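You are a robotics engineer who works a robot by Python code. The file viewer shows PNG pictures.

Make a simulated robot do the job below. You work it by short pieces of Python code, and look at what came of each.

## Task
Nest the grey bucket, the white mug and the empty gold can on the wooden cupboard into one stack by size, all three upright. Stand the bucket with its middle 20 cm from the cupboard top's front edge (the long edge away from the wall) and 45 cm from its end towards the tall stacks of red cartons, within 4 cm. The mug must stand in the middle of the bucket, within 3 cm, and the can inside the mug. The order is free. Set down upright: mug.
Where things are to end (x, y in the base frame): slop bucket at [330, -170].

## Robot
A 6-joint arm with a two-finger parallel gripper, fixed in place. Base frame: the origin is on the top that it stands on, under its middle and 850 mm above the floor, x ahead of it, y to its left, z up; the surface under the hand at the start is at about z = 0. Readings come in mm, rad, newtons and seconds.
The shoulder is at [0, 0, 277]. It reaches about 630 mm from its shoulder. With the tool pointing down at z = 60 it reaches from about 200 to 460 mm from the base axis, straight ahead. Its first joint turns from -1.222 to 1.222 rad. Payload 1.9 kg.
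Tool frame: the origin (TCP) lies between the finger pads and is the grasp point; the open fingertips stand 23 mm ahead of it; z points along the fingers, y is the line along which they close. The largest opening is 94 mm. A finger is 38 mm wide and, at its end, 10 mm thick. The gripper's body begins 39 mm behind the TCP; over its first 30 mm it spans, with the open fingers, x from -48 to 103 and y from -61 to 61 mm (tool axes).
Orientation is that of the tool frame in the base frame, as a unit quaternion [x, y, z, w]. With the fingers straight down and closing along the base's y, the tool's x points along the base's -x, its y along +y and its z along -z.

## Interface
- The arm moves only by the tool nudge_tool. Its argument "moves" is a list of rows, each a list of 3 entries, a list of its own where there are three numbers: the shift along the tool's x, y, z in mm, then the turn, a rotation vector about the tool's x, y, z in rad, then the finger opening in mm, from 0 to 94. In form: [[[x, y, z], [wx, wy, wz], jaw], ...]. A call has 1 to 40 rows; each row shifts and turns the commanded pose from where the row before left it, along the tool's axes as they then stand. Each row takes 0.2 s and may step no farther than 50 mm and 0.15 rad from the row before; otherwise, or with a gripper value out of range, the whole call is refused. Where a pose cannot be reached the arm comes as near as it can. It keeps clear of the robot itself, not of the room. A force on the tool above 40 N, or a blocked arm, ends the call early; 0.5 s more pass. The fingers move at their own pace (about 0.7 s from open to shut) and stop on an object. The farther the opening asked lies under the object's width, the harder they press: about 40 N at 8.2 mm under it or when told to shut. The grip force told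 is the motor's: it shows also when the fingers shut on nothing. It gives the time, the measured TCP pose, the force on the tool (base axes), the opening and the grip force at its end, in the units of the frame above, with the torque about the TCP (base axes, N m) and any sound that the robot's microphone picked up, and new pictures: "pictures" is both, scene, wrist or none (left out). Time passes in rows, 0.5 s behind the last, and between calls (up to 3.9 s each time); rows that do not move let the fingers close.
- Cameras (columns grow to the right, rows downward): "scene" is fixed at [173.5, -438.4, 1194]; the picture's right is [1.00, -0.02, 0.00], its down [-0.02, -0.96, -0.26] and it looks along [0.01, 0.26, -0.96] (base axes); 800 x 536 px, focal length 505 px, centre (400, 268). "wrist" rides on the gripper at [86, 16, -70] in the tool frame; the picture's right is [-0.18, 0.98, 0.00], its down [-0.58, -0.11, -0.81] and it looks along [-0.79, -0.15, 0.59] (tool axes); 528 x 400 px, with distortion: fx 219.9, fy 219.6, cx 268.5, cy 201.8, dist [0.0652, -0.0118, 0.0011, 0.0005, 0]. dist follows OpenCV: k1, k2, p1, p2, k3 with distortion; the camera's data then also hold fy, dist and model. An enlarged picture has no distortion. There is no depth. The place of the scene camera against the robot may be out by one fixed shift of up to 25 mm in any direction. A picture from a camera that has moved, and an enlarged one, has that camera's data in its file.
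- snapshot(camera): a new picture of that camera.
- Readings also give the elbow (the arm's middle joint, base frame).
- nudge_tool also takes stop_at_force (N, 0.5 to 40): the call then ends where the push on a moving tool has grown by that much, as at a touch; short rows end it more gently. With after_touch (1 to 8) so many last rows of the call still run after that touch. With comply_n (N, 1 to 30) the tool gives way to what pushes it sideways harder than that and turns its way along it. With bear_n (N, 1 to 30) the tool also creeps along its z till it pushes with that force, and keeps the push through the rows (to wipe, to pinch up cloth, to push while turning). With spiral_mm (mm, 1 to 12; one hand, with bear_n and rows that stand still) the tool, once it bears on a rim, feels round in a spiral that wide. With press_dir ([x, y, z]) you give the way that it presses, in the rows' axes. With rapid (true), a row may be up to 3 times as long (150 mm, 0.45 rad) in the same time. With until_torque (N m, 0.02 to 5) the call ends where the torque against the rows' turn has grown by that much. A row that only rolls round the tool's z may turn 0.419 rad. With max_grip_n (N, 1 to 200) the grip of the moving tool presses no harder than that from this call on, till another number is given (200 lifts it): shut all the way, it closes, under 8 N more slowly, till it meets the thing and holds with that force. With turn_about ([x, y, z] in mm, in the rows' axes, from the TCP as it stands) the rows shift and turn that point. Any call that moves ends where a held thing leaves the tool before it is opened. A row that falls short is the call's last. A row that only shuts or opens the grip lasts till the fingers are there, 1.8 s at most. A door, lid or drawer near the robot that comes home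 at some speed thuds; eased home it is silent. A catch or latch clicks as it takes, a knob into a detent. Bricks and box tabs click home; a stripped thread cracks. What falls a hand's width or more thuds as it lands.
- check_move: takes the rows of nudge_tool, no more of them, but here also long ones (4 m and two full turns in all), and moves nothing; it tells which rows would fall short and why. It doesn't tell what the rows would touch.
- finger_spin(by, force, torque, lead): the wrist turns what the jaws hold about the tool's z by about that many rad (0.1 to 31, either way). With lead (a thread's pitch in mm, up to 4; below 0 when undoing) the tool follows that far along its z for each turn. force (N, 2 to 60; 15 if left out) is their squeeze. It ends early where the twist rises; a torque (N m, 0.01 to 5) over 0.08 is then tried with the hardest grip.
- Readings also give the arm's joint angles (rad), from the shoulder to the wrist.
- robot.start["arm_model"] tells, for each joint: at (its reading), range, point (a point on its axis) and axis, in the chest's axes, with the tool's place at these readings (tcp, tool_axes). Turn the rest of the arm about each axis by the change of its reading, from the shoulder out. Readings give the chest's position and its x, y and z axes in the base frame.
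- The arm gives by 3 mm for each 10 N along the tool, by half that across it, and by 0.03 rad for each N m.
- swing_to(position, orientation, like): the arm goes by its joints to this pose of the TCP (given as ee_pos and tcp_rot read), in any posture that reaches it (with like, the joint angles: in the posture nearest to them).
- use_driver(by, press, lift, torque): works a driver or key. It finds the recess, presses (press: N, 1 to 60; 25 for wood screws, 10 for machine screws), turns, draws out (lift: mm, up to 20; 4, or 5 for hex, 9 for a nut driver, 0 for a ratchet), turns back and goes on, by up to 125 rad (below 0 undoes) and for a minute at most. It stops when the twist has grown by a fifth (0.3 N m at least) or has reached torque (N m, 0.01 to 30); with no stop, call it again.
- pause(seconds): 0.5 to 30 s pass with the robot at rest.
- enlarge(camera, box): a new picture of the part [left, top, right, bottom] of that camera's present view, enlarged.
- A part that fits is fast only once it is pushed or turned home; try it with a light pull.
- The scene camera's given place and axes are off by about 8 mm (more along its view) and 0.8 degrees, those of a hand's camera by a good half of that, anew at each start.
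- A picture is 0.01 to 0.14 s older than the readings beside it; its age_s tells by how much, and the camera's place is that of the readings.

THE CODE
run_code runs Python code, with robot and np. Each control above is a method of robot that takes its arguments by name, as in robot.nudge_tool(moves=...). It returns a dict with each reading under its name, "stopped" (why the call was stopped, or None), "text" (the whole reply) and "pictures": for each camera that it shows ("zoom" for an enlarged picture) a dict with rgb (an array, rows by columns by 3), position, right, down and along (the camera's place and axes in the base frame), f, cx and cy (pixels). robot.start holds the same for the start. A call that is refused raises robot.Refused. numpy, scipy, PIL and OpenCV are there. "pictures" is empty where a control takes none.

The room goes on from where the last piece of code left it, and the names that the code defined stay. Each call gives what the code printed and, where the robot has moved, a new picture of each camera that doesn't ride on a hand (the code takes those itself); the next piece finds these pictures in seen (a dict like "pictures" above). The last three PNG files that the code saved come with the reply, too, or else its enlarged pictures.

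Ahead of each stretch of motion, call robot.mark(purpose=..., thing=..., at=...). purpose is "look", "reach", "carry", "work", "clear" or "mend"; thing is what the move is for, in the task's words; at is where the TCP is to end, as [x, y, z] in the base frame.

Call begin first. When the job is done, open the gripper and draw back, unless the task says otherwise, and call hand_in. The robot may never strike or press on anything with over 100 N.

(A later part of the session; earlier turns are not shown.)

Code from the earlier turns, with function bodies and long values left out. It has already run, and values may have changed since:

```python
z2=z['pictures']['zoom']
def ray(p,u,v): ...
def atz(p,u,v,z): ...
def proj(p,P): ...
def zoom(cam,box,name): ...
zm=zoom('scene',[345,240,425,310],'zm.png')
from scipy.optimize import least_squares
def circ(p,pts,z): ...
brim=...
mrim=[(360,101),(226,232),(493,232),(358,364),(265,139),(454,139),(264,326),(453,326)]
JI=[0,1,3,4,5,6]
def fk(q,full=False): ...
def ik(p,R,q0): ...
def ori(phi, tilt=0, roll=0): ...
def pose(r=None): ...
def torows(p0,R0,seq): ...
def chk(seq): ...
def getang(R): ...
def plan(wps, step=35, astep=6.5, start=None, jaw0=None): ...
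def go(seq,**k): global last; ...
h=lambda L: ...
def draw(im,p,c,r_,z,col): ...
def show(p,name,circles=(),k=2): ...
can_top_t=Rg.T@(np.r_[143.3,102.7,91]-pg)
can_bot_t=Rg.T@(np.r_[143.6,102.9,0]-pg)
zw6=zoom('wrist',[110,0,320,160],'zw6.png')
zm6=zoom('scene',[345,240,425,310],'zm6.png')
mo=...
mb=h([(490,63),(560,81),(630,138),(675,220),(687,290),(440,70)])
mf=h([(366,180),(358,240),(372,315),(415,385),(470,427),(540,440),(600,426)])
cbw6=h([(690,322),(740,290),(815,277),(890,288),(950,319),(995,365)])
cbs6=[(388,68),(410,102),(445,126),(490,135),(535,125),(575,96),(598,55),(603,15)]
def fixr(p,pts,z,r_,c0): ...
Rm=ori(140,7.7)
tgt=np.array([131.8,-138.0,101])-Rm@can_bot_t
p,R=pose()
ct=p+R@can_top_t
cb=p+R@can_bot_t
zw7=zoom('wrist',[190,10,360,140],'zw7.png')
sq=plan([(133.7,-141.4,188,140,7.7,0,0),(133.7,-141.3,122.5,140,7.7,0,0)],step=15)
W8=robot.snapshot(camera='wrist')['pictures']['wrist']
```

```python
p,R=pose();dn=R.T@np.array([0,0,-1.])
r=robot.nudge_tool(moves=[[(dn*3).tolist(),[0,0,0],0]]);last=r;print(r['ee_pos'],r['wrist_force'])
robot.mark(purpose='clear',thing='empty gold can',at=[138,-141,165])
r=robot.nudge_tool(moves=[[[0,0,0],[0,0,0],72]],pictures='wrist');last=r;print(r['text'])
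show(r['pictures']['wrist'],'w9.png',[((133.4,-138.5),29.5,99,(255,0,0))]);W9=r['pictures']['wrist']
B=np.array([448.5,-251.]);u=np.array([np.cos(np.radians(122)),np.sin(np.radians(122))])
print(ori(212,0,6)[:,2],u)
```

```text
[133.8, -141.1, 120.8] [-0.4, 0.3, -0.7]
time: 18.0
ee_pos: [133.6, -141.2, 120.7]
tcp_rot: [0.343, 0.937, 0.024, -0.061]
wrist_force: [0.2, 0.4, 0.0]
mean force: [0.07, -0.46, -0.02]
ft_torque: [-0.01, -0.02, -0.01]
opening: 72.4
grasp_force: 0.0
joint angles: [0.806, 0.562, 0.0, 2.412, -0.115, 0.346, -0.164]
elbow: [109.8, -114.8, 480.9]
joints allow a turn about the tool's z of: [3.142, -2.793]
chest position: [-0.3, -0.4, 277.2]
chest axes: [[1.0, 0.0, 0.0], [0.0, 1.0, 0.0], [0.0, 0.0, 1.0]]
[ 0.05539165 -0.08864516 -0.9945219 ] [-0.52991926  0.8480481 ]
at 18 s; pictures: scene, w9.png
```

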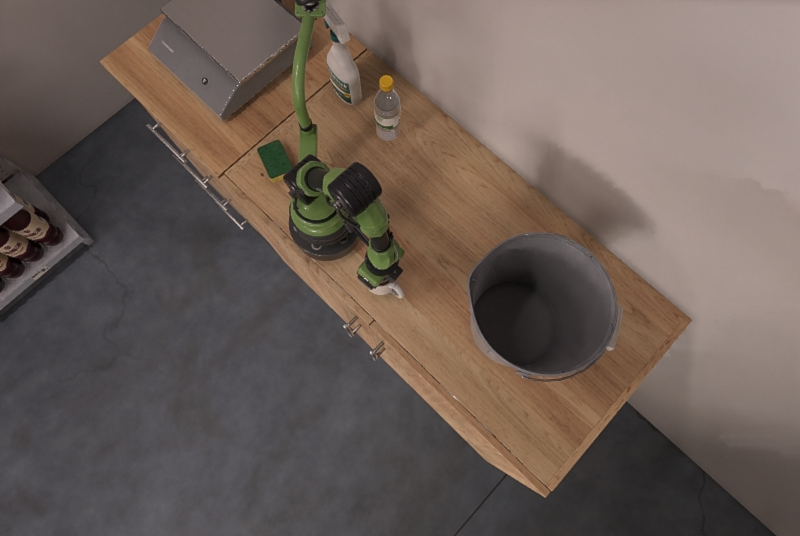

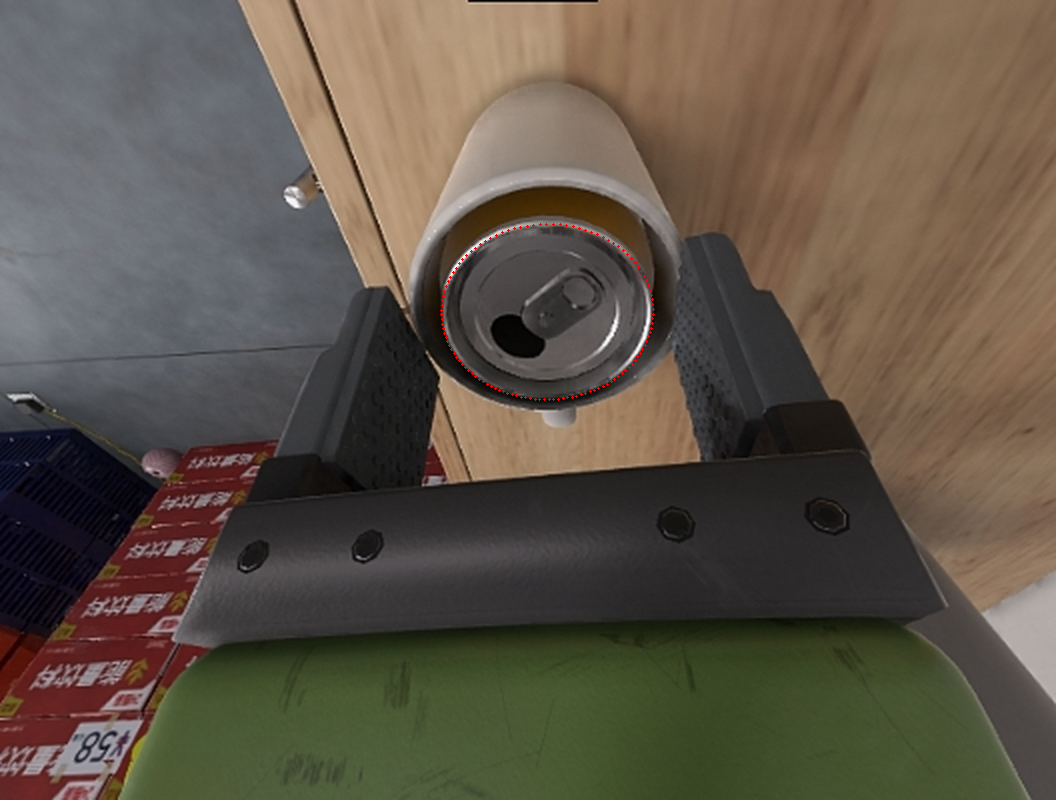

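```python
gp=B+138*u
robot.mark(purpose='reach',thing='grey bucket',at=[*(B+131*u).round(),240])
sq=plan([(140,-141,165,146,7,0,72),(245,-132,285,182,3,3,66),(*gp,312,212,0,6,56)],step=40,astep=7.5)
print(len(sq),chk(sq))
for a in sq: print(np.round(a[0]),round(np.linalg.norm(a[0][:2]-B)))
r=go(sq);W10=robot.snapshot(camera='wrist')['pictures']['wrist']
show(W10,'w10.png',[(B,138,262,(255,0,0)),(B,101,5,(0,255,0))])
zb10=zoom('scene',[440,190,650,400],'zb10.png')
zw10=zoom('wrist',[170,40,370,230],'zw10.png');show(zw10,'zw10.png',[(B,138,262,(255,0,0))])
```

```text
12 every row is in reach
[ 136. -141.  141.] 332
[ 144. -141.  177.] 324
[ 159. -139.  208.] 311
[ 178. -137.  234.] 293
[ 200. -134.  256.] 274
[ 224. -133.  274.] 254
[ 248. -132.  286.] 233
[ 274. -132.  295.] 211
[ 303. -132.  303.] 188
[ 334. -133.  309.] 165
[ 360. -133.  312.] 147
[ 375. -134.  312.] 138
time: 21.1
ee_pos: [376.7, -134.9, 309.5]
tcp_rot: [-0.277, 0.96, -0.049, 0.014]
wrist_force: [0.6, 0.2, -0.5]
ft_torque: [0.0, 0.02, -0.01]
opening: 57.1
grasp_force: 0.1
joint angles: [0.316, 0.689, 0.0, 0.927, -0.604, 1.74, -1.408]
elbow: [174.4, -54.3, 458.7]
joints allow a turn about the tool's z of: [4.363, -1.571]
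chest position: [-0.3, -0.4, 277.2]
chest axes: [[1.0, 0.0, 0.0], [0.0, 1.0, 0.0], [0.0, 0.0, 1.0]]
angles [212.2   0.    5.8] aim [ 375.4 -134.   312. ]
at 21 s; pictures: scene, w10.png, zb10.png, zw10.png
```

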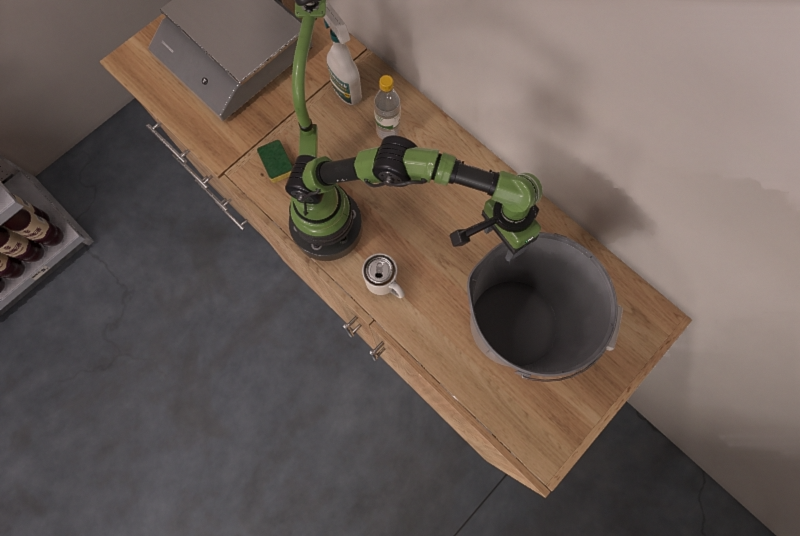

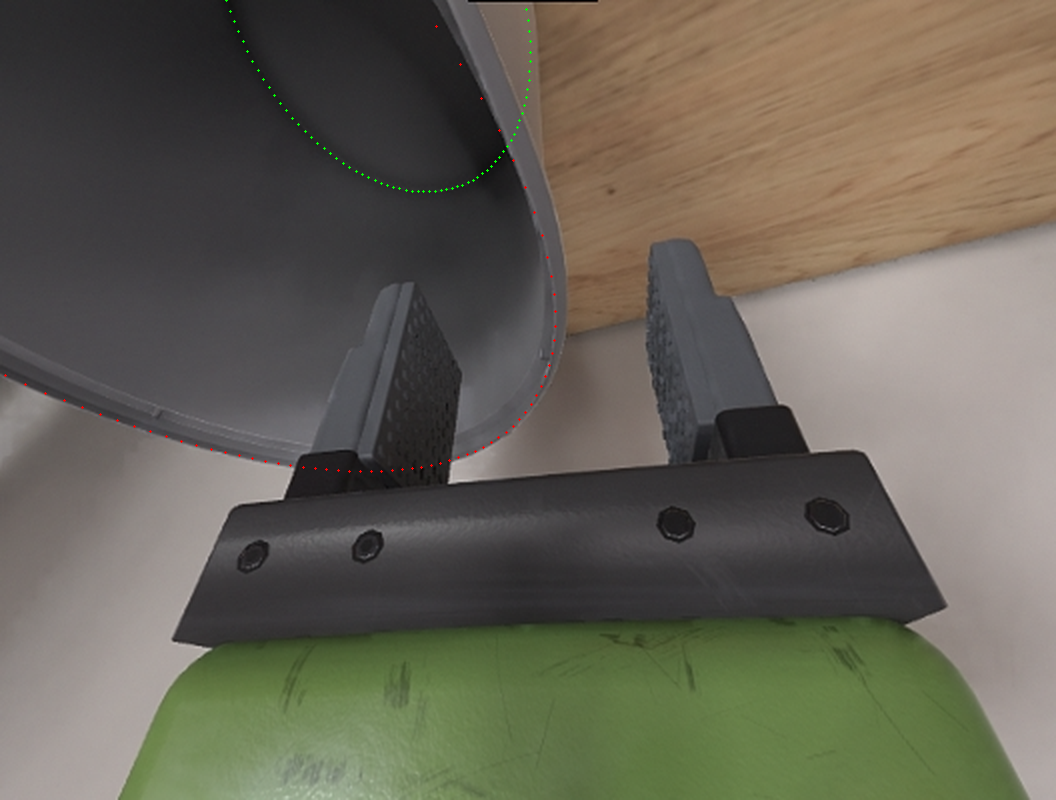

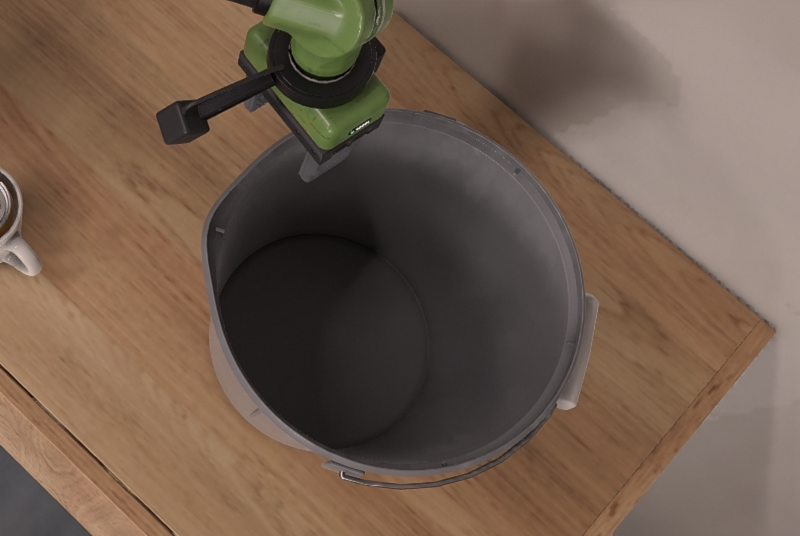

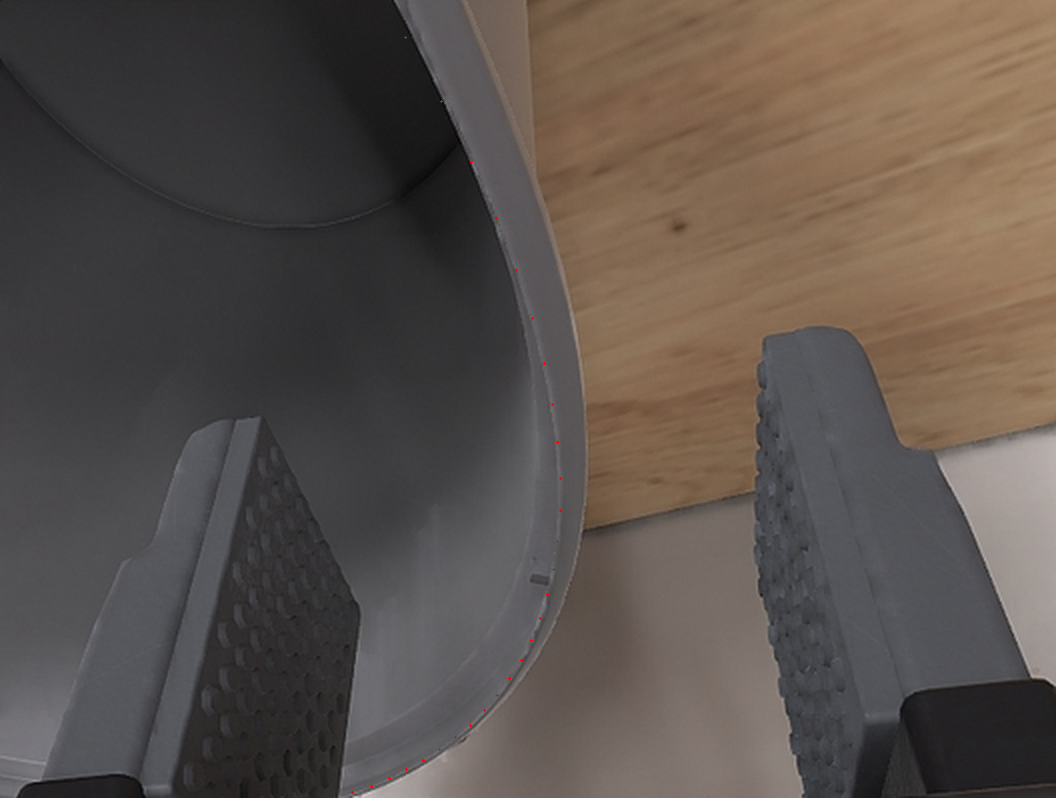

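```python
ro=h([(550,215),(570,290),(583,380),(588,470),(583,550),(565,610),(530,670),(480,722),(420,765),(360,796)])
ri=h([(505,235),(528,320),(548,410),(557,490),(555,560)])
ro2=h([(0,372),(80,408),(160,438),(240,458),(290,466)])
for z in (254,258,262,266,270):
    P=np.array([atz(zw10,*a,z)[:2] for a in ro[2:]]+[atz(W10,*a,z)[:2] for a in ro2])
    x=least_squares(lambda c:np.linalg.norm(P-c[:2],axis=1)-c[2],[448,-251,138]);print(z,x.x.round(1),np.std(x.fun).round(2),circ(z2,brim,z))
print('floor',circ(zw10,h([(2,62),(60,125),(130,182),(210,217),(290,228),(370,213),(420,185),(457,148)]),6))
for L in (ro,ri):
    print([(round(np.degrees(np.arctan2(*(atz(zw10,*a,262)[:2]-B)[::-1]))),round(np.linalg.norm(atz(zw10,*a,262)[:2]-B),1)) for a in L])
```

```text
254 [ 458.3 -257.2  151.1] 1.87 [ 4.507e+02 -2.552e+02  1.391e+02  3.000e-01]
258 [ 452.8 -254.   146.2] 1.8 [ 4.495e+02 -2.560e+02  1.385e+02  3.000e-01]
262 [ 447.3 -250.9  141.2] 1.74 [ 4.484e+02 -2.568e+02  1.379e+02  3.000e-01]
266 [ 441.8 -247.7  136.3] 1.68 [ 4.472e+02 -2.575e+02  1.373e+02  3.000e-01]
270 [ 436.3 -244.5  131.4] 1.62 [ 4.460e+02 -2.583e+02  1.367e+02  3.000e-01]
floor [ 447.3 -248.6  101.2    0.5]
[(132, np.float64(144.5)), (128, np.float64(144.1)), (123, np.float64(143.1)), (116, np.float64(142.6)), (108, np.float64(142.6)), (101, np.float64(142.1)), (93, np.float64(140.9)), (83, np.float64(139.5)), (71, np.float64(139.0)), (61, np.float64(140.4))]
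[(132, np.float64(138.2)), (127, np.float64(137.4)), (121, np.float64(137.2)), (114, np.float64(137.5)), (107, np.float64(138.0))]
at 21 s; pictures: none, as the robot has not moved
```

```python
p,R=pose()
for uv in h([(765,340),(865,720),(262,418)]):
    o,d=ray(zw10,*uv);o=R.T@(o-p);d=R.T@d;print((o+d*(19-o[0])/d[0]).round(1))
gp=B+138*u
sq=plan([(*(B+141*u),280,212,0,6,48),(*gp,245,212,0,6,34)],step=22,jaw0=56)
r=go(sq,pictures='wrist');show(r['pictures']['wrist'],'w11.png')
if np.linalg.norm(r['wrist_force'])<3:
    r=robot.nudge_tool(moves=[[[0,0,0],[0,0,0],0]],max_grip_n=200,pictures='wrist');last=r;print(r['text'])
W12=robot.snapshot(camera='wrist')['pictures']['wrist'];show(W12,'w12.png',[((447.3,-248.6),139,263,(255,0,0)),((447.3,-248.6),101,5,(0,255,0))])
zb12=zoom('scene',[440,190,650,400],'zb12.png')
```

```text
[19.  33.7 25.4]
[ 19.   33.8 -26.5]
[ 19.  -27.   25.7]
time: 22.6
ee_pos: [375.1, -134.7, 245.2]
tcp_rot: [-0.273, 0.961, -0.05, 0.012]
wrist_force: [0.5, 0.4, 0.2]
ft_torque: [-0.03, 0.03, 0.02]
opening: 36.4
grasp_force: 0.1
joint angles: [0.314, 0.709, 0.0, 1.206, -0.461, 1.36, -1.223]
elbow: [178.3, -59.2, 458.2]
joints allow a turn about the tool's z of: [4.189, -1.745]
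chest position: [-0.3, -0.4, 277.2]
chest axes: [[1.0, 0.0, 0.0], [0.0, 1.0, 0.0], [0.0, 0.0, 1.0]]
angles [2.117e+02 2.000e-01 5.900e+00] aim [ 375.4 -134.   245. ]
time: 23.2
ee_pos: [375.3, -133.6, 246.6]
tcp_rot: [-0.271, 0.961, -0.058, 0.014]
wrist_force: [-1.3, -0.2, 1.9]
mean force: [-0.6, -0.19, 0.88]
ft_torque: [-0.43, -0.27, -0.21]
opening: 8.9
grasp_force: 40.5
joint angles: [0.311, 0.702, 0.0, 1.216, -0.466, 1.342, -1.204]
elbow: [176.2, -57.2, 460.2]
joints allow a turn about the tool's z of: [4.189, -1.745]
chest position: [-0.3, -0.4, 277.2]
chest axes: [[1.0, 0.0, 0.0], [0.0, 1.0, 0.0], [0.0, 0.0, 1.0]]
at 23 s; pictures: scene, w11.png, w12.png, zb12.png
```

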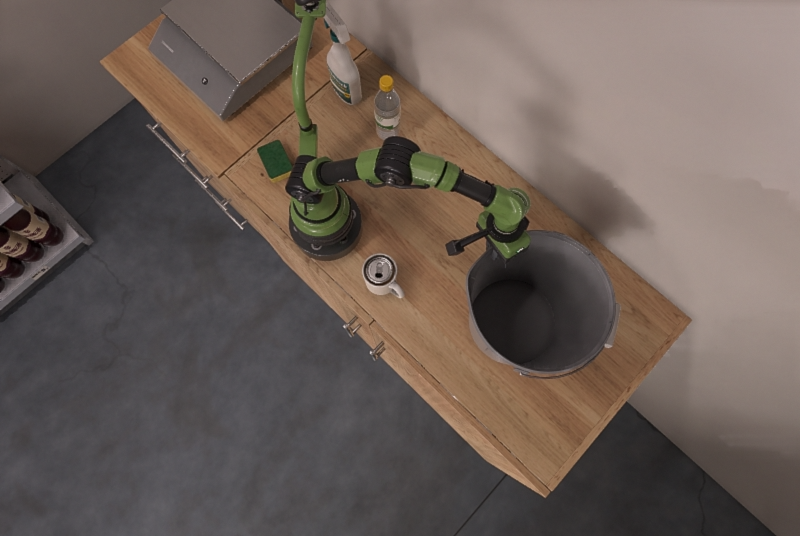

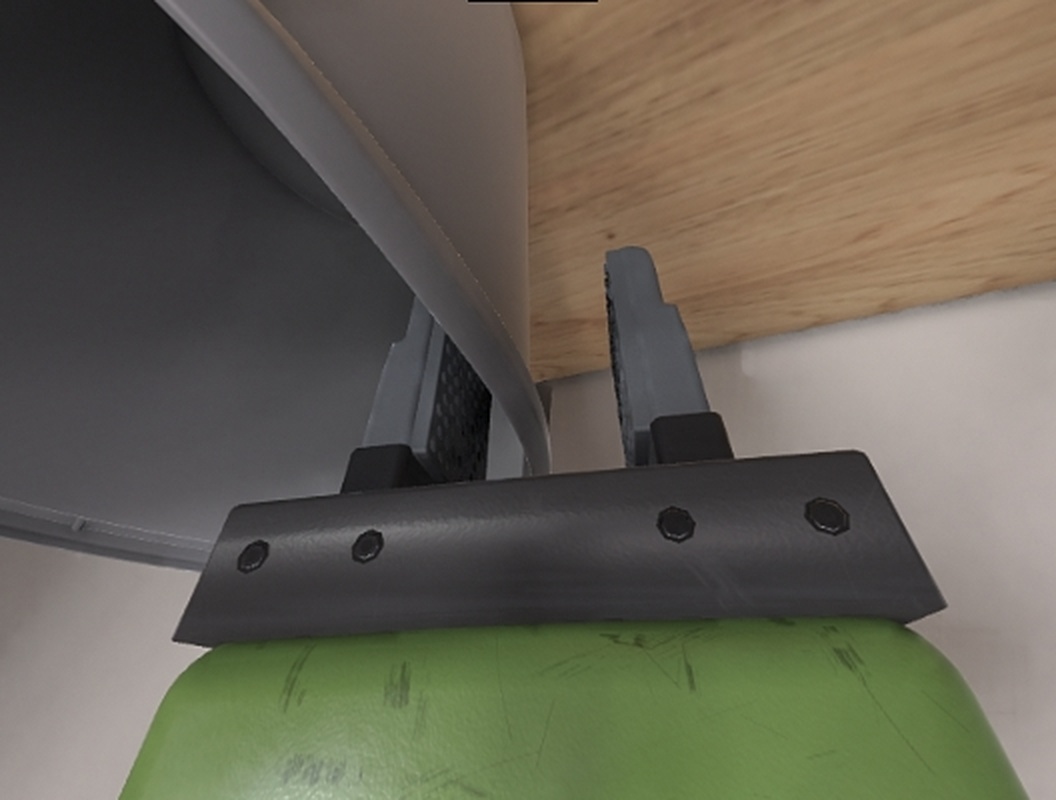

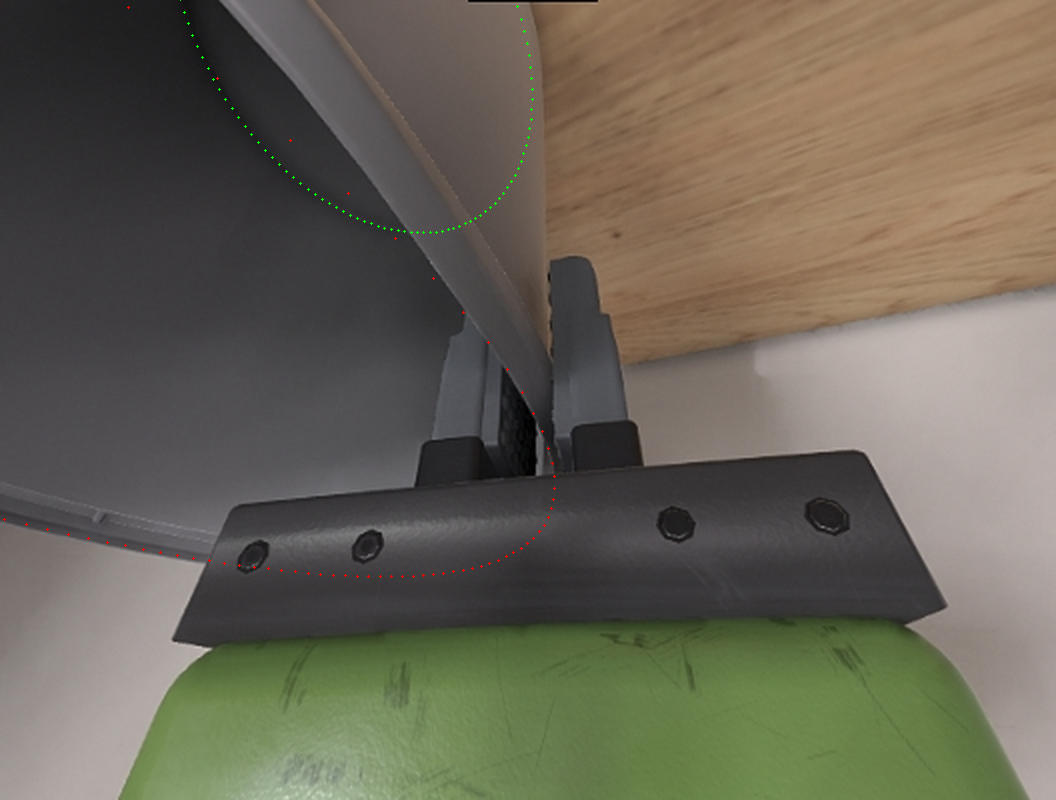

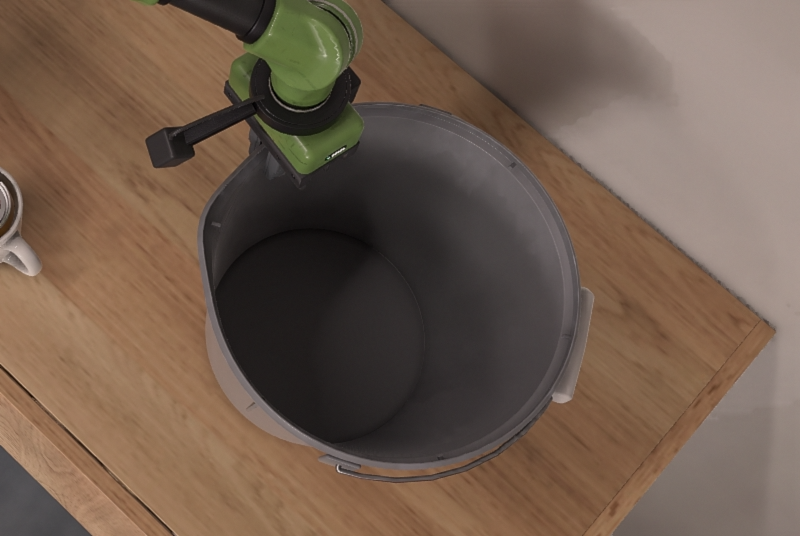

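```python
robot.mark(purpose='carry',thing='grey bucket',at=[310,-42,246])
st=(np.array([375.4,-134.,245.]),ori(212,0,6))
sq=plan([(371,-128,264,211,0,6.5,0),(345,-90,270,202,0,6.5,0),(310,-42.5,264,192,0,6.5,0)],step=16,astep=3,start=st)
r=robot.nudge_tool(moves=torows(*st,sq));last=r;print(len(sq),r['text'],getang(pose()[1]));cmd=sq[-1][:2]
W13=robot.snapshot(camera='wrist')['pictures']['wrist'];show(W13,'w13.png',[((337.5,-171),139,281,(255,0,0)),((337.5,-171),101,23,(0,255,0))])
zb13=zoom('scene',[345,160,600,360],'zb13.png');show(zb13,'zb13.png',[((338,-177),138,280,(255,0,0)),((338,-177),101,23,(0,255,0))],k=1)
```

```text
10 time: 25.7
ee_pos: [307.2, -44.1, 265.1]
tcp_rot: [-0.105, 0.993, -0.059, 0.008]
wrist_force: [0.6, 0.1, -0.4]
ft_torque: [-0.16, -0.05, 0.1]
opening: 8.4
grasp_force: 40.7
joint angles: [0.077, 0.368, 0.0, 1.716, -0.466, 1.204, -0.552]
elbow: [115.5, -8.2, 509.6]
joints allow a turn about the tool's z of: [3.491, -2.443]
chest position: [-0.3, -0.4, 277.2]
chest axes: [[1.0, 0.0, 0.0], [0.0, 1.0, 0.0], [0.0, 0.0, 1.0]] [192.08401107  -0.20029707   6.82176756]
at 26 s; pictures: scene, w13.png, zb13.png
```

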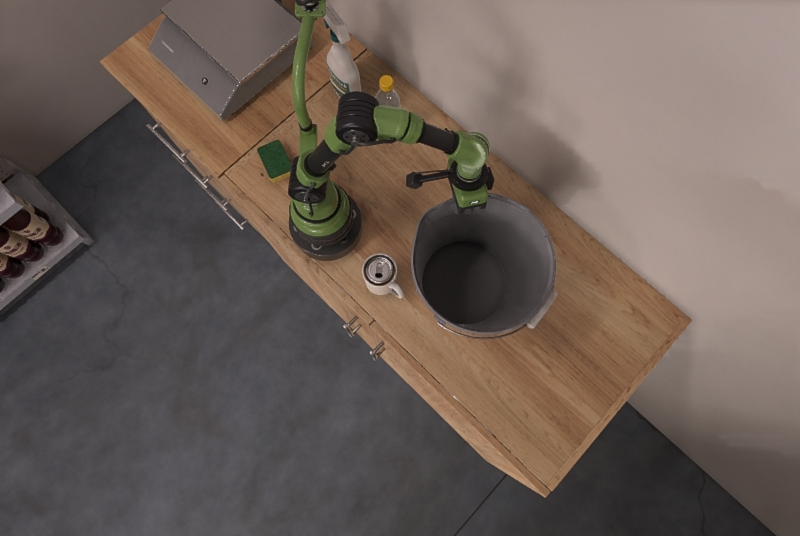

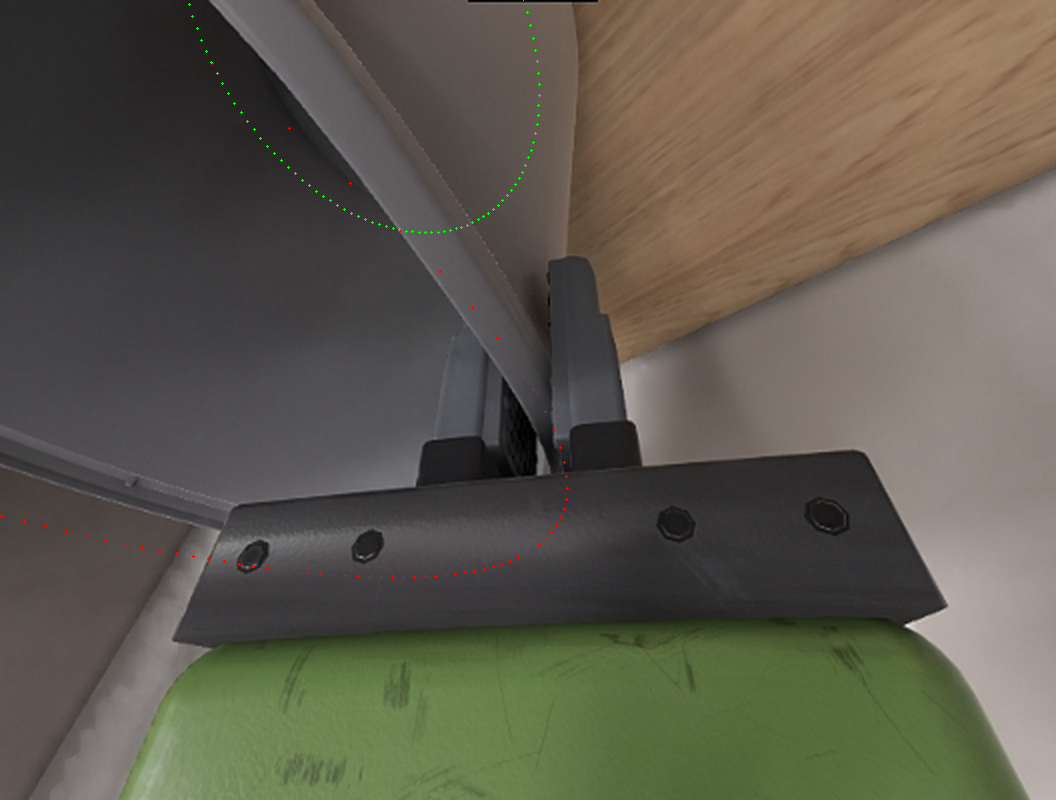

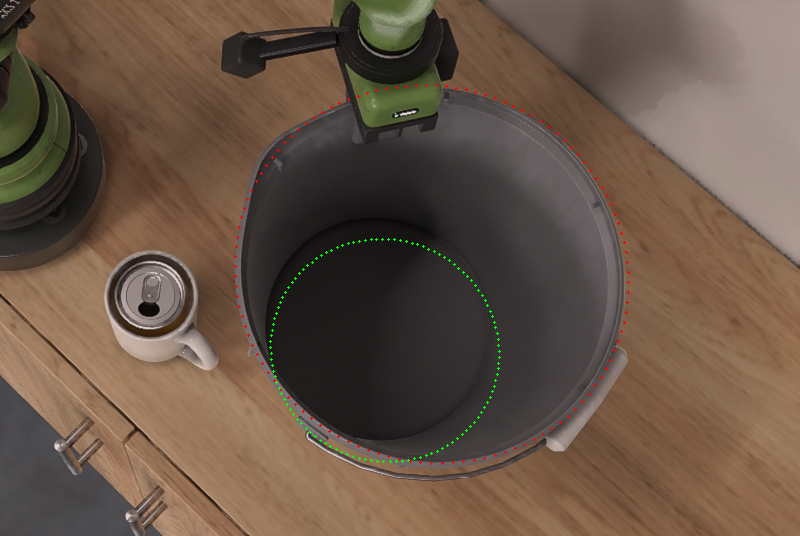

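```python
print(circ(zb13,[(266,320),(290,258),(330,228),(375,218),(430,232),(470,270),(487,330),(465,393),(420,431),(380,439)],14))
sq=plan([(313,-42,264,192,0,14,0)],step=16,astep=2.5,start=cmd)
r=robot.nudge_tool(moves=torows(*cmd,sq));last=r;print(len(sq),r['text'],getang(pose()[1]));cmd=sq[-1][:2]
W14=robot.snapshot(camera='wrist')['pictures']['wrist'];show(W14,'w14.png',[((337.5,-171),139,281,(255,0,0)),((337.5,-171),101,23,(0,255,0))])
zb14=zoom('scene',[345,160,600,360],'zb14.png');show(zb14,'zb14.png',[((338,-177),138,280,(255,0,0)),((338,-177),101,23,(0,255,0))],k=1)
```

```text
[ 333.6 -154.7  100.3    1.4]
5 time: 27.2
ee_pos: [313.2, -40.5, 264.4]
tcp_rot: [-0.1, 0.989, -0.113, 0.008]
wrist_force: [-0.8, -0.5, -4.9]
ft_torque: [0.55, 0.16, 0.02]
opening: 8.0
grasp_force: 39.7
joint angles: [0.014, 0.382, 0.0, 1.712, -0.592, 1.196, -0.408]
elbow: [118.9, -3.2, 505.7]
joints allow a turn about the tool's z of: [3.316, -2.618]
chest position: [-0.3, -0.4, 277.2]
chest axes: [[1.0, 0.0, 0.0], [0.0, 1.0, 0.0], [0.0, 0.0, 1.0]] [191.50318016   0.38786928  12.99727161]
at 27 s; pictures: scene, w14.png, zb14.png
```

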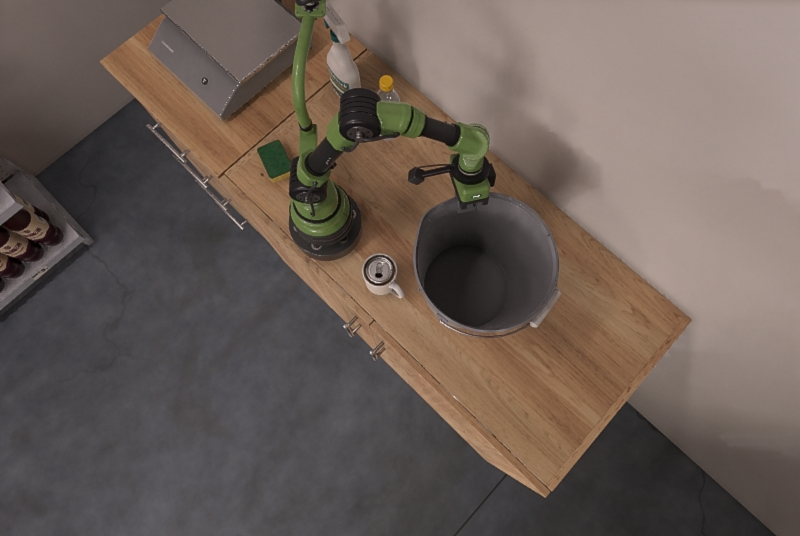

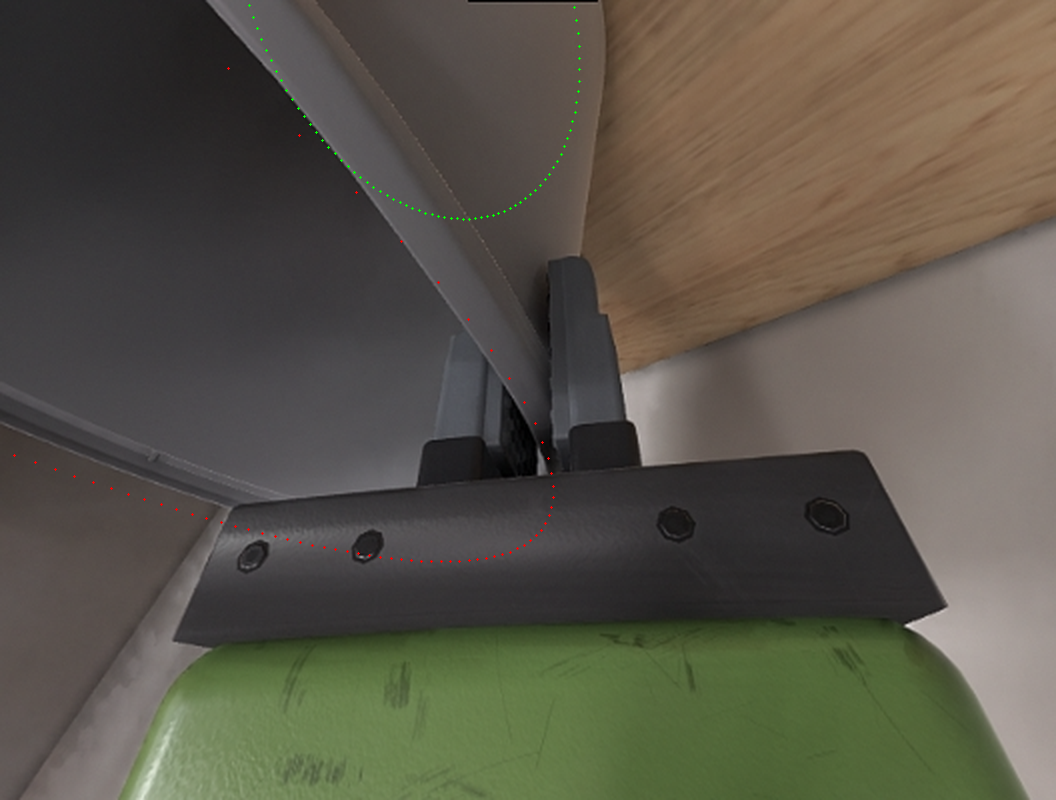

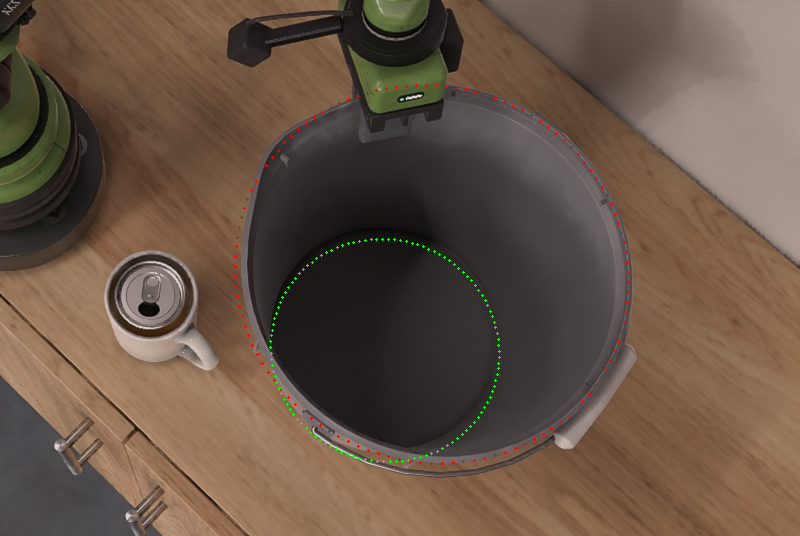

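```python
sq=plan([(311,-46,257,192,0,15,0),(309,-41,244.5,192,0,12,0)],step=6,astep=1.5,start=cmd)
r=robot.nudge_tool(moves=torows(*cmd,sq));last=r;print(len(sq),r['text'],getang(pose()[1]));cmd=sq[-1][:2]
W15=robot.snapshot(camera='wrist')['pictures']['wrist'];show(W15,'w15.png',[((337,-170),139,263,(255,0,0)),((337,-170),101,5,(0,255,0))])
zb15=zoom('scene',[345,160,600,360],'zb15.png');show(zb15,'zb15.png',[((337,-176),138,262,(255,0,0)),((337,-176),101,5,(0,255,0))],k=1)
```

```text
6 time: 28.8
ee_pos: [307.6, -39.5, 248.0]
tcp_rot: [-0.101, 0.988, -0.113, 0.011]
wrist_force: [-0.8, 1.6, 1.5]
ft_torque: [-0.27, -0.12, -0.08]
opening: 8.2
grasp_force: 39.7
joint angles: [0.009, 0.391, 0.0, 1.789, -0.572, 1.091, -0.342]
elbow: [118.6, 1.6, 505.2]
joints allow a turn about the tool's z of: [3.316, -2.618]
chest position: [-0.3, -0.4, 277.2]
chest axes: [[1.0, 0.0, 0.0], [0.0, 1.0, 0.0], [0.0, 0.0, 1.0]] [1.91666622e+02 6.25002254e-02 1.30430315e+01]
at 29 s; pictures: scene, w15.png, zb15.png
```

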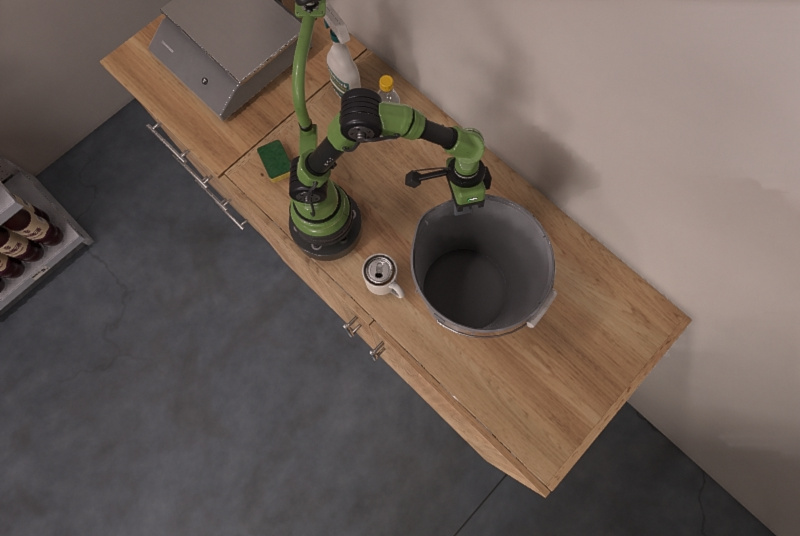

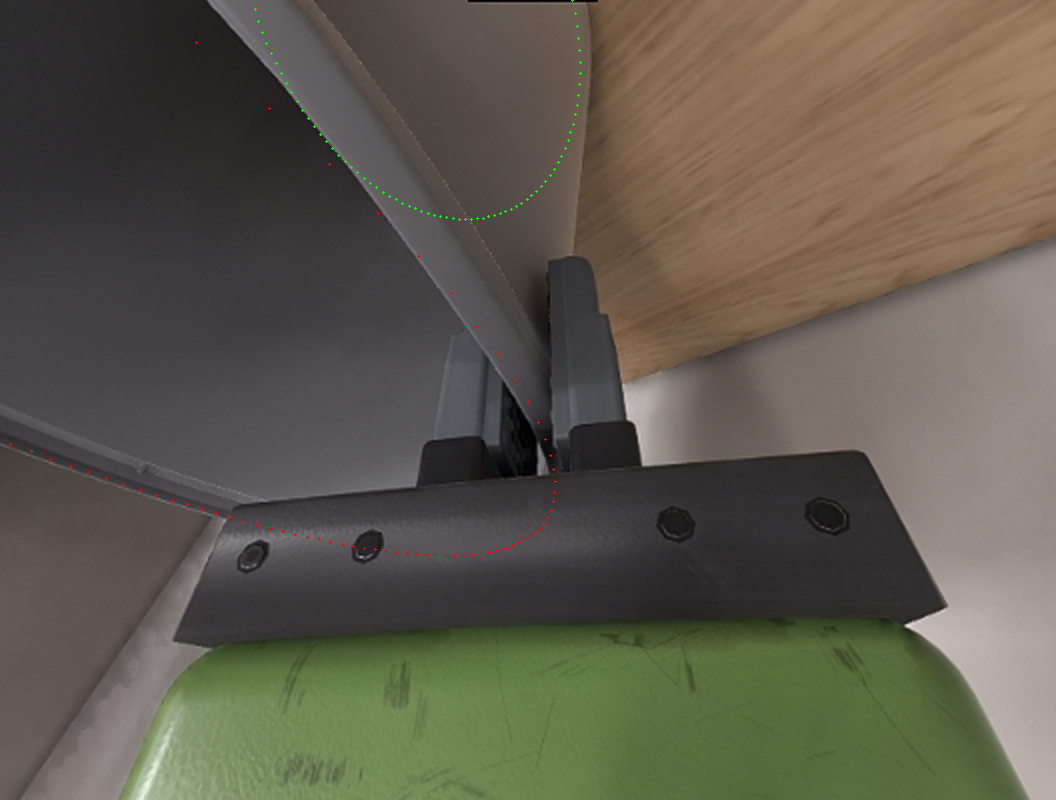

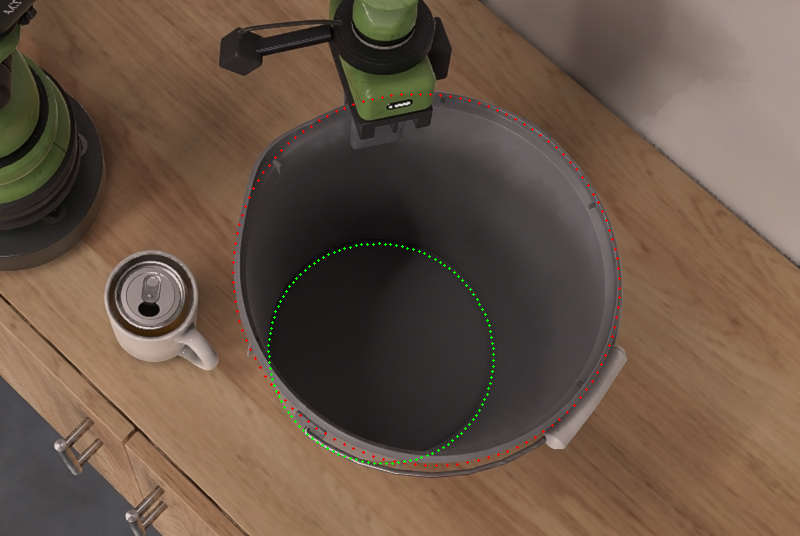

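```python
BC=np.array([337,-169.]);MUG=np.array([133.2,-138.2])
hp=atz(zm,540,425,65)[:2]-np.array([134.6,-143]);print('handle dir',np.degrees(np.arctan2(hp[1],hp[0])),np.linalg.norm(hp))
def boxpts(x,y,z,n=5):
    return np.array(np.meshgrid(np.linspace(*x,n),np.linspace(*y,n),np.linspace(*z,2*n))).reshape(3,-1).T
def cyl(r_,z0,z1,c=(0,0)):
    return np.array([[c[0]+r_*np.cos(a),c[1]+r_*np.sin(a),z] for a in np.linspace(0,6.28,24) for z in np.linspace(z0,z1,10)])
HAND=dict(fing=boxpts((-19,19),(-61,61),(-39,23)),body=boxpts((-27,27),(-61,61),(-100,-39)),box=boxpts((-49,-20),(-20,20),(-125,-55)),cam=boxpts((72,112),(2,36),(-100,-60)),flange=cyl(36,-130,-100),wrist=cyl(41,-230,-130))
def bclear(P):
    d=P[:,:2]-BC;rr=np.linalg.norm(d,axis=1);a=np.degrees(np.arctan2(d[:,1],d[:,0]))%360
    sp=10*np.clip(1-abs(a-140)/25,0,1)
    zs=np.linspace(0,264,45);rw=np.interp(zs,[0,240,246,264],[103,134,138,139])
    rw=rw[None]+sp[:,None]*np.clip((zs-190)/70,0,1)[None]
    return np.sqrt((rr[:,None]-rw)**2+(P[:,2:3]-zs[None])**2).min()-1.5
def report(sq,extra=None,q0=None):
    q=np.array(q0 if q0 is not None else last['joint angles'])
    for p,R,j in sq:
        H=dict(HAND);H['fing']=np.r_[boxpts((-19,19),(j/2,j/2+14),(-39,23)),boxpts((-19,19),(-j/2-14,-j/2),(-39,23))] if j>0 else HAND['fing']
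        if extra is not None:H['held']=extra
        q,e=ik(p,R,q)
        print(np.round(p),round(j),{k:int(bclear(p+v@R.T)) for k,v in H.items()},q[JI].round(2),round(e,1))
    return q
Rm=ori(135,5);gm=np.r_[MUG,77.]
sqA=plan([(306,-29,300,190,0,9,46),(225,-85,316,165,3,3,80),(126,-145,278,136,5,0,94),(124,-148,185,133,5,0,94),(131,-141,136,134,5,0,94)],step=38,astep=7,start=cmd,jaw0=44)
q=report(sqA)
print(robot.check_move(moves=torows(*cmd,sqA))['text'])
sqB=plan([(*MUG,118,135,5,0,94),(*gm,135,5,0,94)],step=15,start=sqA[-1][:2]);q=report(sqB,q0=q)
print(robot.check_move(moves=torows(*cmd,sqA+sqB))['text'])
```

```text
handle dir -45.80096161604651 74.7254836063336
[309. -36. 264.] 44 {'fing': 15, 'body': 36, 'box': 52, 'cam': 60, 'flange': 98, 'wrist': 128} [ 0.01  0.37  1.73 -0.55  1.18 -0.43] 0.0
[306. -29. 299.] 46 {'fing': 23, 'body': 73, 'box': 89, 'cam': 97, 'flange': 134, 'wrist': 164} [ 0.01  0.32  1.62 -0.57  1.39 -0.52] 0.0
[289. -40. 309.] 55 {'fing': 25, 'body': 82, 'box': 97, 'cam': 108, 'flange': 142, 'wrist': 172} [ 0.07  0.26  1.65 -0.54  1.46 -0.52] 0.0
[267. -55. 313.] 65 {'fing': 24, 'body': 83, 'box': 99, 'cam': 115, 'flange': 144, 'wrist': 174} [ 0.15  0.21  1.71 -0.53  1.48 -0.5 ] 0.0
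[245. -71. 315.] 74 {'fing': 24, 'body': 85, 'box': 102, 'cam': 122, 'flange': 146, 'wrist': 176} [ 0.24  0.15  1.77 -0.51  1.49 -0.49] 0.0
[223. -86. 316.] 80 {'fing': 24, 'body': 85, 'box': 104, 'cam': 129, 'flange': 147, 'wrist': 177} [ 0.33  0.1   1.83 -0.49  1.5  -0.48] 0.0
[ 200. -100.  314.] 85 {'fing': 22, 'body': 83, 'box': 102, 'cam': 136, 'flange': 146, 'wrist': 175} [ 0.44  0.05  1.9  -0.47  1.48 -0.47] 0.0
[ 176. -115.  309.] 88 {'fing': 17, 'body': 78, 'box': 95, 'cam': 139, 'flange': 140, 'wrist': 170} [ 0.56  0.01  1.98 -0.45  1.45 -0.46] 0.0
[ 152. -129.  301.] 91 {'fing': 15, 'body': 71, 'box': 85, 'cam': 141, 'flange': 132, 'wrist': 161} [ 0.69 -0.02  2.05 -0.42  1.41 -0.46] 0.0
[ 130. -142.  287.] 94 {'fing': 21, 'body': 58, 'box': 73, 'cam': 139, 'flange': 121, 'wrist': 148} [ 0.82 -0.02  2.12 -0.38  1.32 -0.45] 0.0
[ 125. -147.  253.] 94 {'fing': 21, 'body': 27, 'box': 43, 'cam': 121, 'flange': 90, 'wrist': 116} [ 0.86  0.05  2.23 -0.31  1.11 -0.36] 0.0
[ 124. -148.  217.] 94 {'fing': 19, 'body': 11, 'box': 21, 'cam': 108, 'flange': 57, 'wrist': 81} [ 0.87  0.16  2.33 -0.24  0.87 -0.28] 0.0
[ 124. -148.  180.] 94 {'fing': 26, 'body': 9, 'box': 19, 'cam': 105, 'flange': 33, 'wrist': 48} [ 0.87  0.29  2.4  -0.17  0.63 -0.2 ] 0.0
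[ 128. -144.  152.] 94 {'fing': 28, 'body': 6, 'box': 13, 'cam': 102, 'flange': 26, 'wrist': 24} [ 0.84  0.41  2.44 -0.12  0.45 -0.14] 0.0
[ 131. -141.  136.] 94 {'fing': 29, 'body': 9, 'box': 10, 'cam': 102, 'flange': 22, 'wrist': 17} [ 0.82  0.48  2.45 -0.09  0.35 -0.1 ] 0.0
every row is in reach
[ 132. -140.  129.] 94 {'fing': 30, 'body': 9, 'box': 9, 'cam': 102, 'flange': 22, 'wrist': 16} [ 0.81  0.51  2.45 -0.08  0.31 -0.09] 0.0
[ 133. -138.  117.] 94 {'fing': 31, 'body': 10, 'box': 11, 'cam': 104, 'flange': 21, 'wrist': 14} [ 0.8   0.57  2.46 -0.07  0.24 -0.07] 0.0
[ 133. -138.  105.] 94 {'fing': 33, 'body': 12, 'box': 13, 'cam': 107, 'flange': 25, 'wrist': 13} [ 0.8   0.63  2.46 -0.05  0.17 -0.05] 0.0
[ 133. -138.   92.] 94 {'fing': 34, 'body': 14, 'box': 15, 'cam': 112, 'flange': 28, 'wrist': 12} [ 0.8   0.69  2.46 -0.04  0.1  -0.02] 0.0
[ 133. -138.   83.] 94 {'fing': 35, 'body': 16, 'box': 16, 'cam': 113, 'flange': 29, 'wrist': 11} [ 0.8   0.73  2.45 -0.05  0.05  0.01] 0.0
[ 133. -138.   77.] 94 {'fing': 36, 'body': 17, 'box': 17, 'cam': 114, 'flange': 30, 'wrist': 12} [ 0.8   0.76  2.45 -0.08  0.02  0.05] 0.0
every row is in reach
at 29 s; pictures: scene
```

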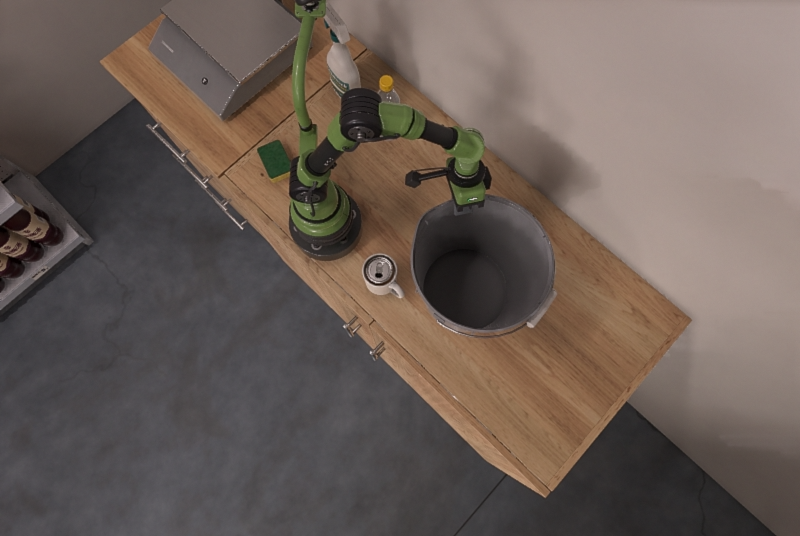

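```python
sqA=plan([(306,-29,300,190,0,9,46),(222,-88,320,165,3,3,80),(116,-152,280,139,4.7,0,94),(114,-154,185,137,4.7,0,94),(126,-144,134,138,4.7,0,94)],step=36,astep=7,start=cmd,jaw0=44)
q=report(sqA[7:])
print(robot.check_move(moves=torows(*cmd,sqA))['text'])
robot.mark(purpose='clear',thing='grey bucket',at=[306,-29,300])
r=robot.nudge_tool(moves=[[[0,0,0],[0,0,0],44]]);last=r;print(r['ee_pos'],r['wrist_force'],r['opening'])
robot.mark(purpose='reach',thing='white mug',at=[133,-138,87])
r=robot.nudge_tool(moves=torows(*cmd,sqA));last=r;print(r['text'],getang(pose()[1]));cmd=sqA[-1][:2]
W16=robot.snapshot(camera='wrist')['pictures']['wrist'];show(W16,'w16.png',[(MUG,40,94,(0,255,255)),(BC,103,0,(0,255,0))])
zb16=zoom('scene',[345,160,600,360],'zb16.png');show(zb16,'zb16.png',[((337,-176),138,262,(255,0,0)),((337,-176),101,5,(0,255,0))],k=1)
zm16=zoom('scene',[330,200,460,310],'zm16.png')
```

```text
[ 166. -122.  310.] 88 {'fing': 21, 'body': 80, 'box': 96, 'cam': 144, 'flange': 142, 'wrist': 172} [ 0.61 -0.01  1.99 -0.45  1.46 -0.52] 0.0
[ 138. -139.  300.] 92 {'fing': 24, 'body': 71, 'box': 85, 'cam': 148, 'flange': 132, 'wrist': 161} [ 0.77 -0.03  2.07 -0.42  1.4  -0.54] 0.0
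[ 116. -152.  279.] 94 {'fing': 33, 'body': 55, 'box': 70, 'cam': 144, 'flange': 117, 'wrist': 143} [ 0.91 -0.01  2.16 -0.37  1.26 -0.53] 0.0
[ 115. -153.  244.] 94 {'fing': 31, 'body': 28, 'box': 41, 'cam': 128, 'flange': 86, 'wrist': 111} [ 0.92  0.07  2.27 -0.3   1.04 -0.44] 0.0
[ 114. -154.  209.] 94 {'fing': 31, 'body': 22, 'box': 29, 'cam': 120, 'flange': 58, 'wrist': 78} [ 0.92  0.17  2.35 -0.23  0.81 -0.37] 0.0
[ 115. -153.  175.] 94 {'fing': 38, 'body': 19, 'box': 26, 'cam': 117, 'flange': 40, 'wrist': 49} [ 0.92  0.3   2.42 -0.18  0.58 -0.29] 0.0
[ 121. -148.  148.] 94 {'fing': 37, 'body': 14, 'box': 18, 'cam': 112, 'flange': 32, 'wrist': 29} [ 0.87  0.42  2.45 -0.14  0.41 -0.21] 0.0
[ 126. -144.  134.] 94 {'fing': 36, 'body': 16, 'box': 13, 'cam': 110, 'flange': 27, 'wrist': 22} [ 0.84  0.48  2.46 -0.11  0.32 -0.16] 0.0
every row is in reach
[307.8, -39.7, 248.5] [-0.4, -0.3, -0.3] 44.2
time: 33.8
ee_pos: [125.8, -142.6, 133.6]
tcp_rot: [0.361, 0.932, 0.014, -0.038]
wrist_force: [-0.3, 0.8, 0.1]
ft_torque: [-0.01, -0.01, -0.01]
opening: 94.2
grasp_force: 0.1
joint angles: [0.833, 0.476, 0.0, 2.466, -0.119, 0.325, -0.14]
elbow: [94.9, -103.1, 494.1]
joints allow a turn about the tool's z of: [3.142, -2.793]
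chest position: [-0.3, -0.4, 277.2]
chest axes: [[1.0, 0.0, 0.0], [0.0, 1.0, 0.0], [0.0, 0.0, 1.0]] [1.37650218e+02 4.63987872e+00 7.69837697e-02]
at 34 s; pictures: scene, w16.png, zb16.png, zm16.png
```

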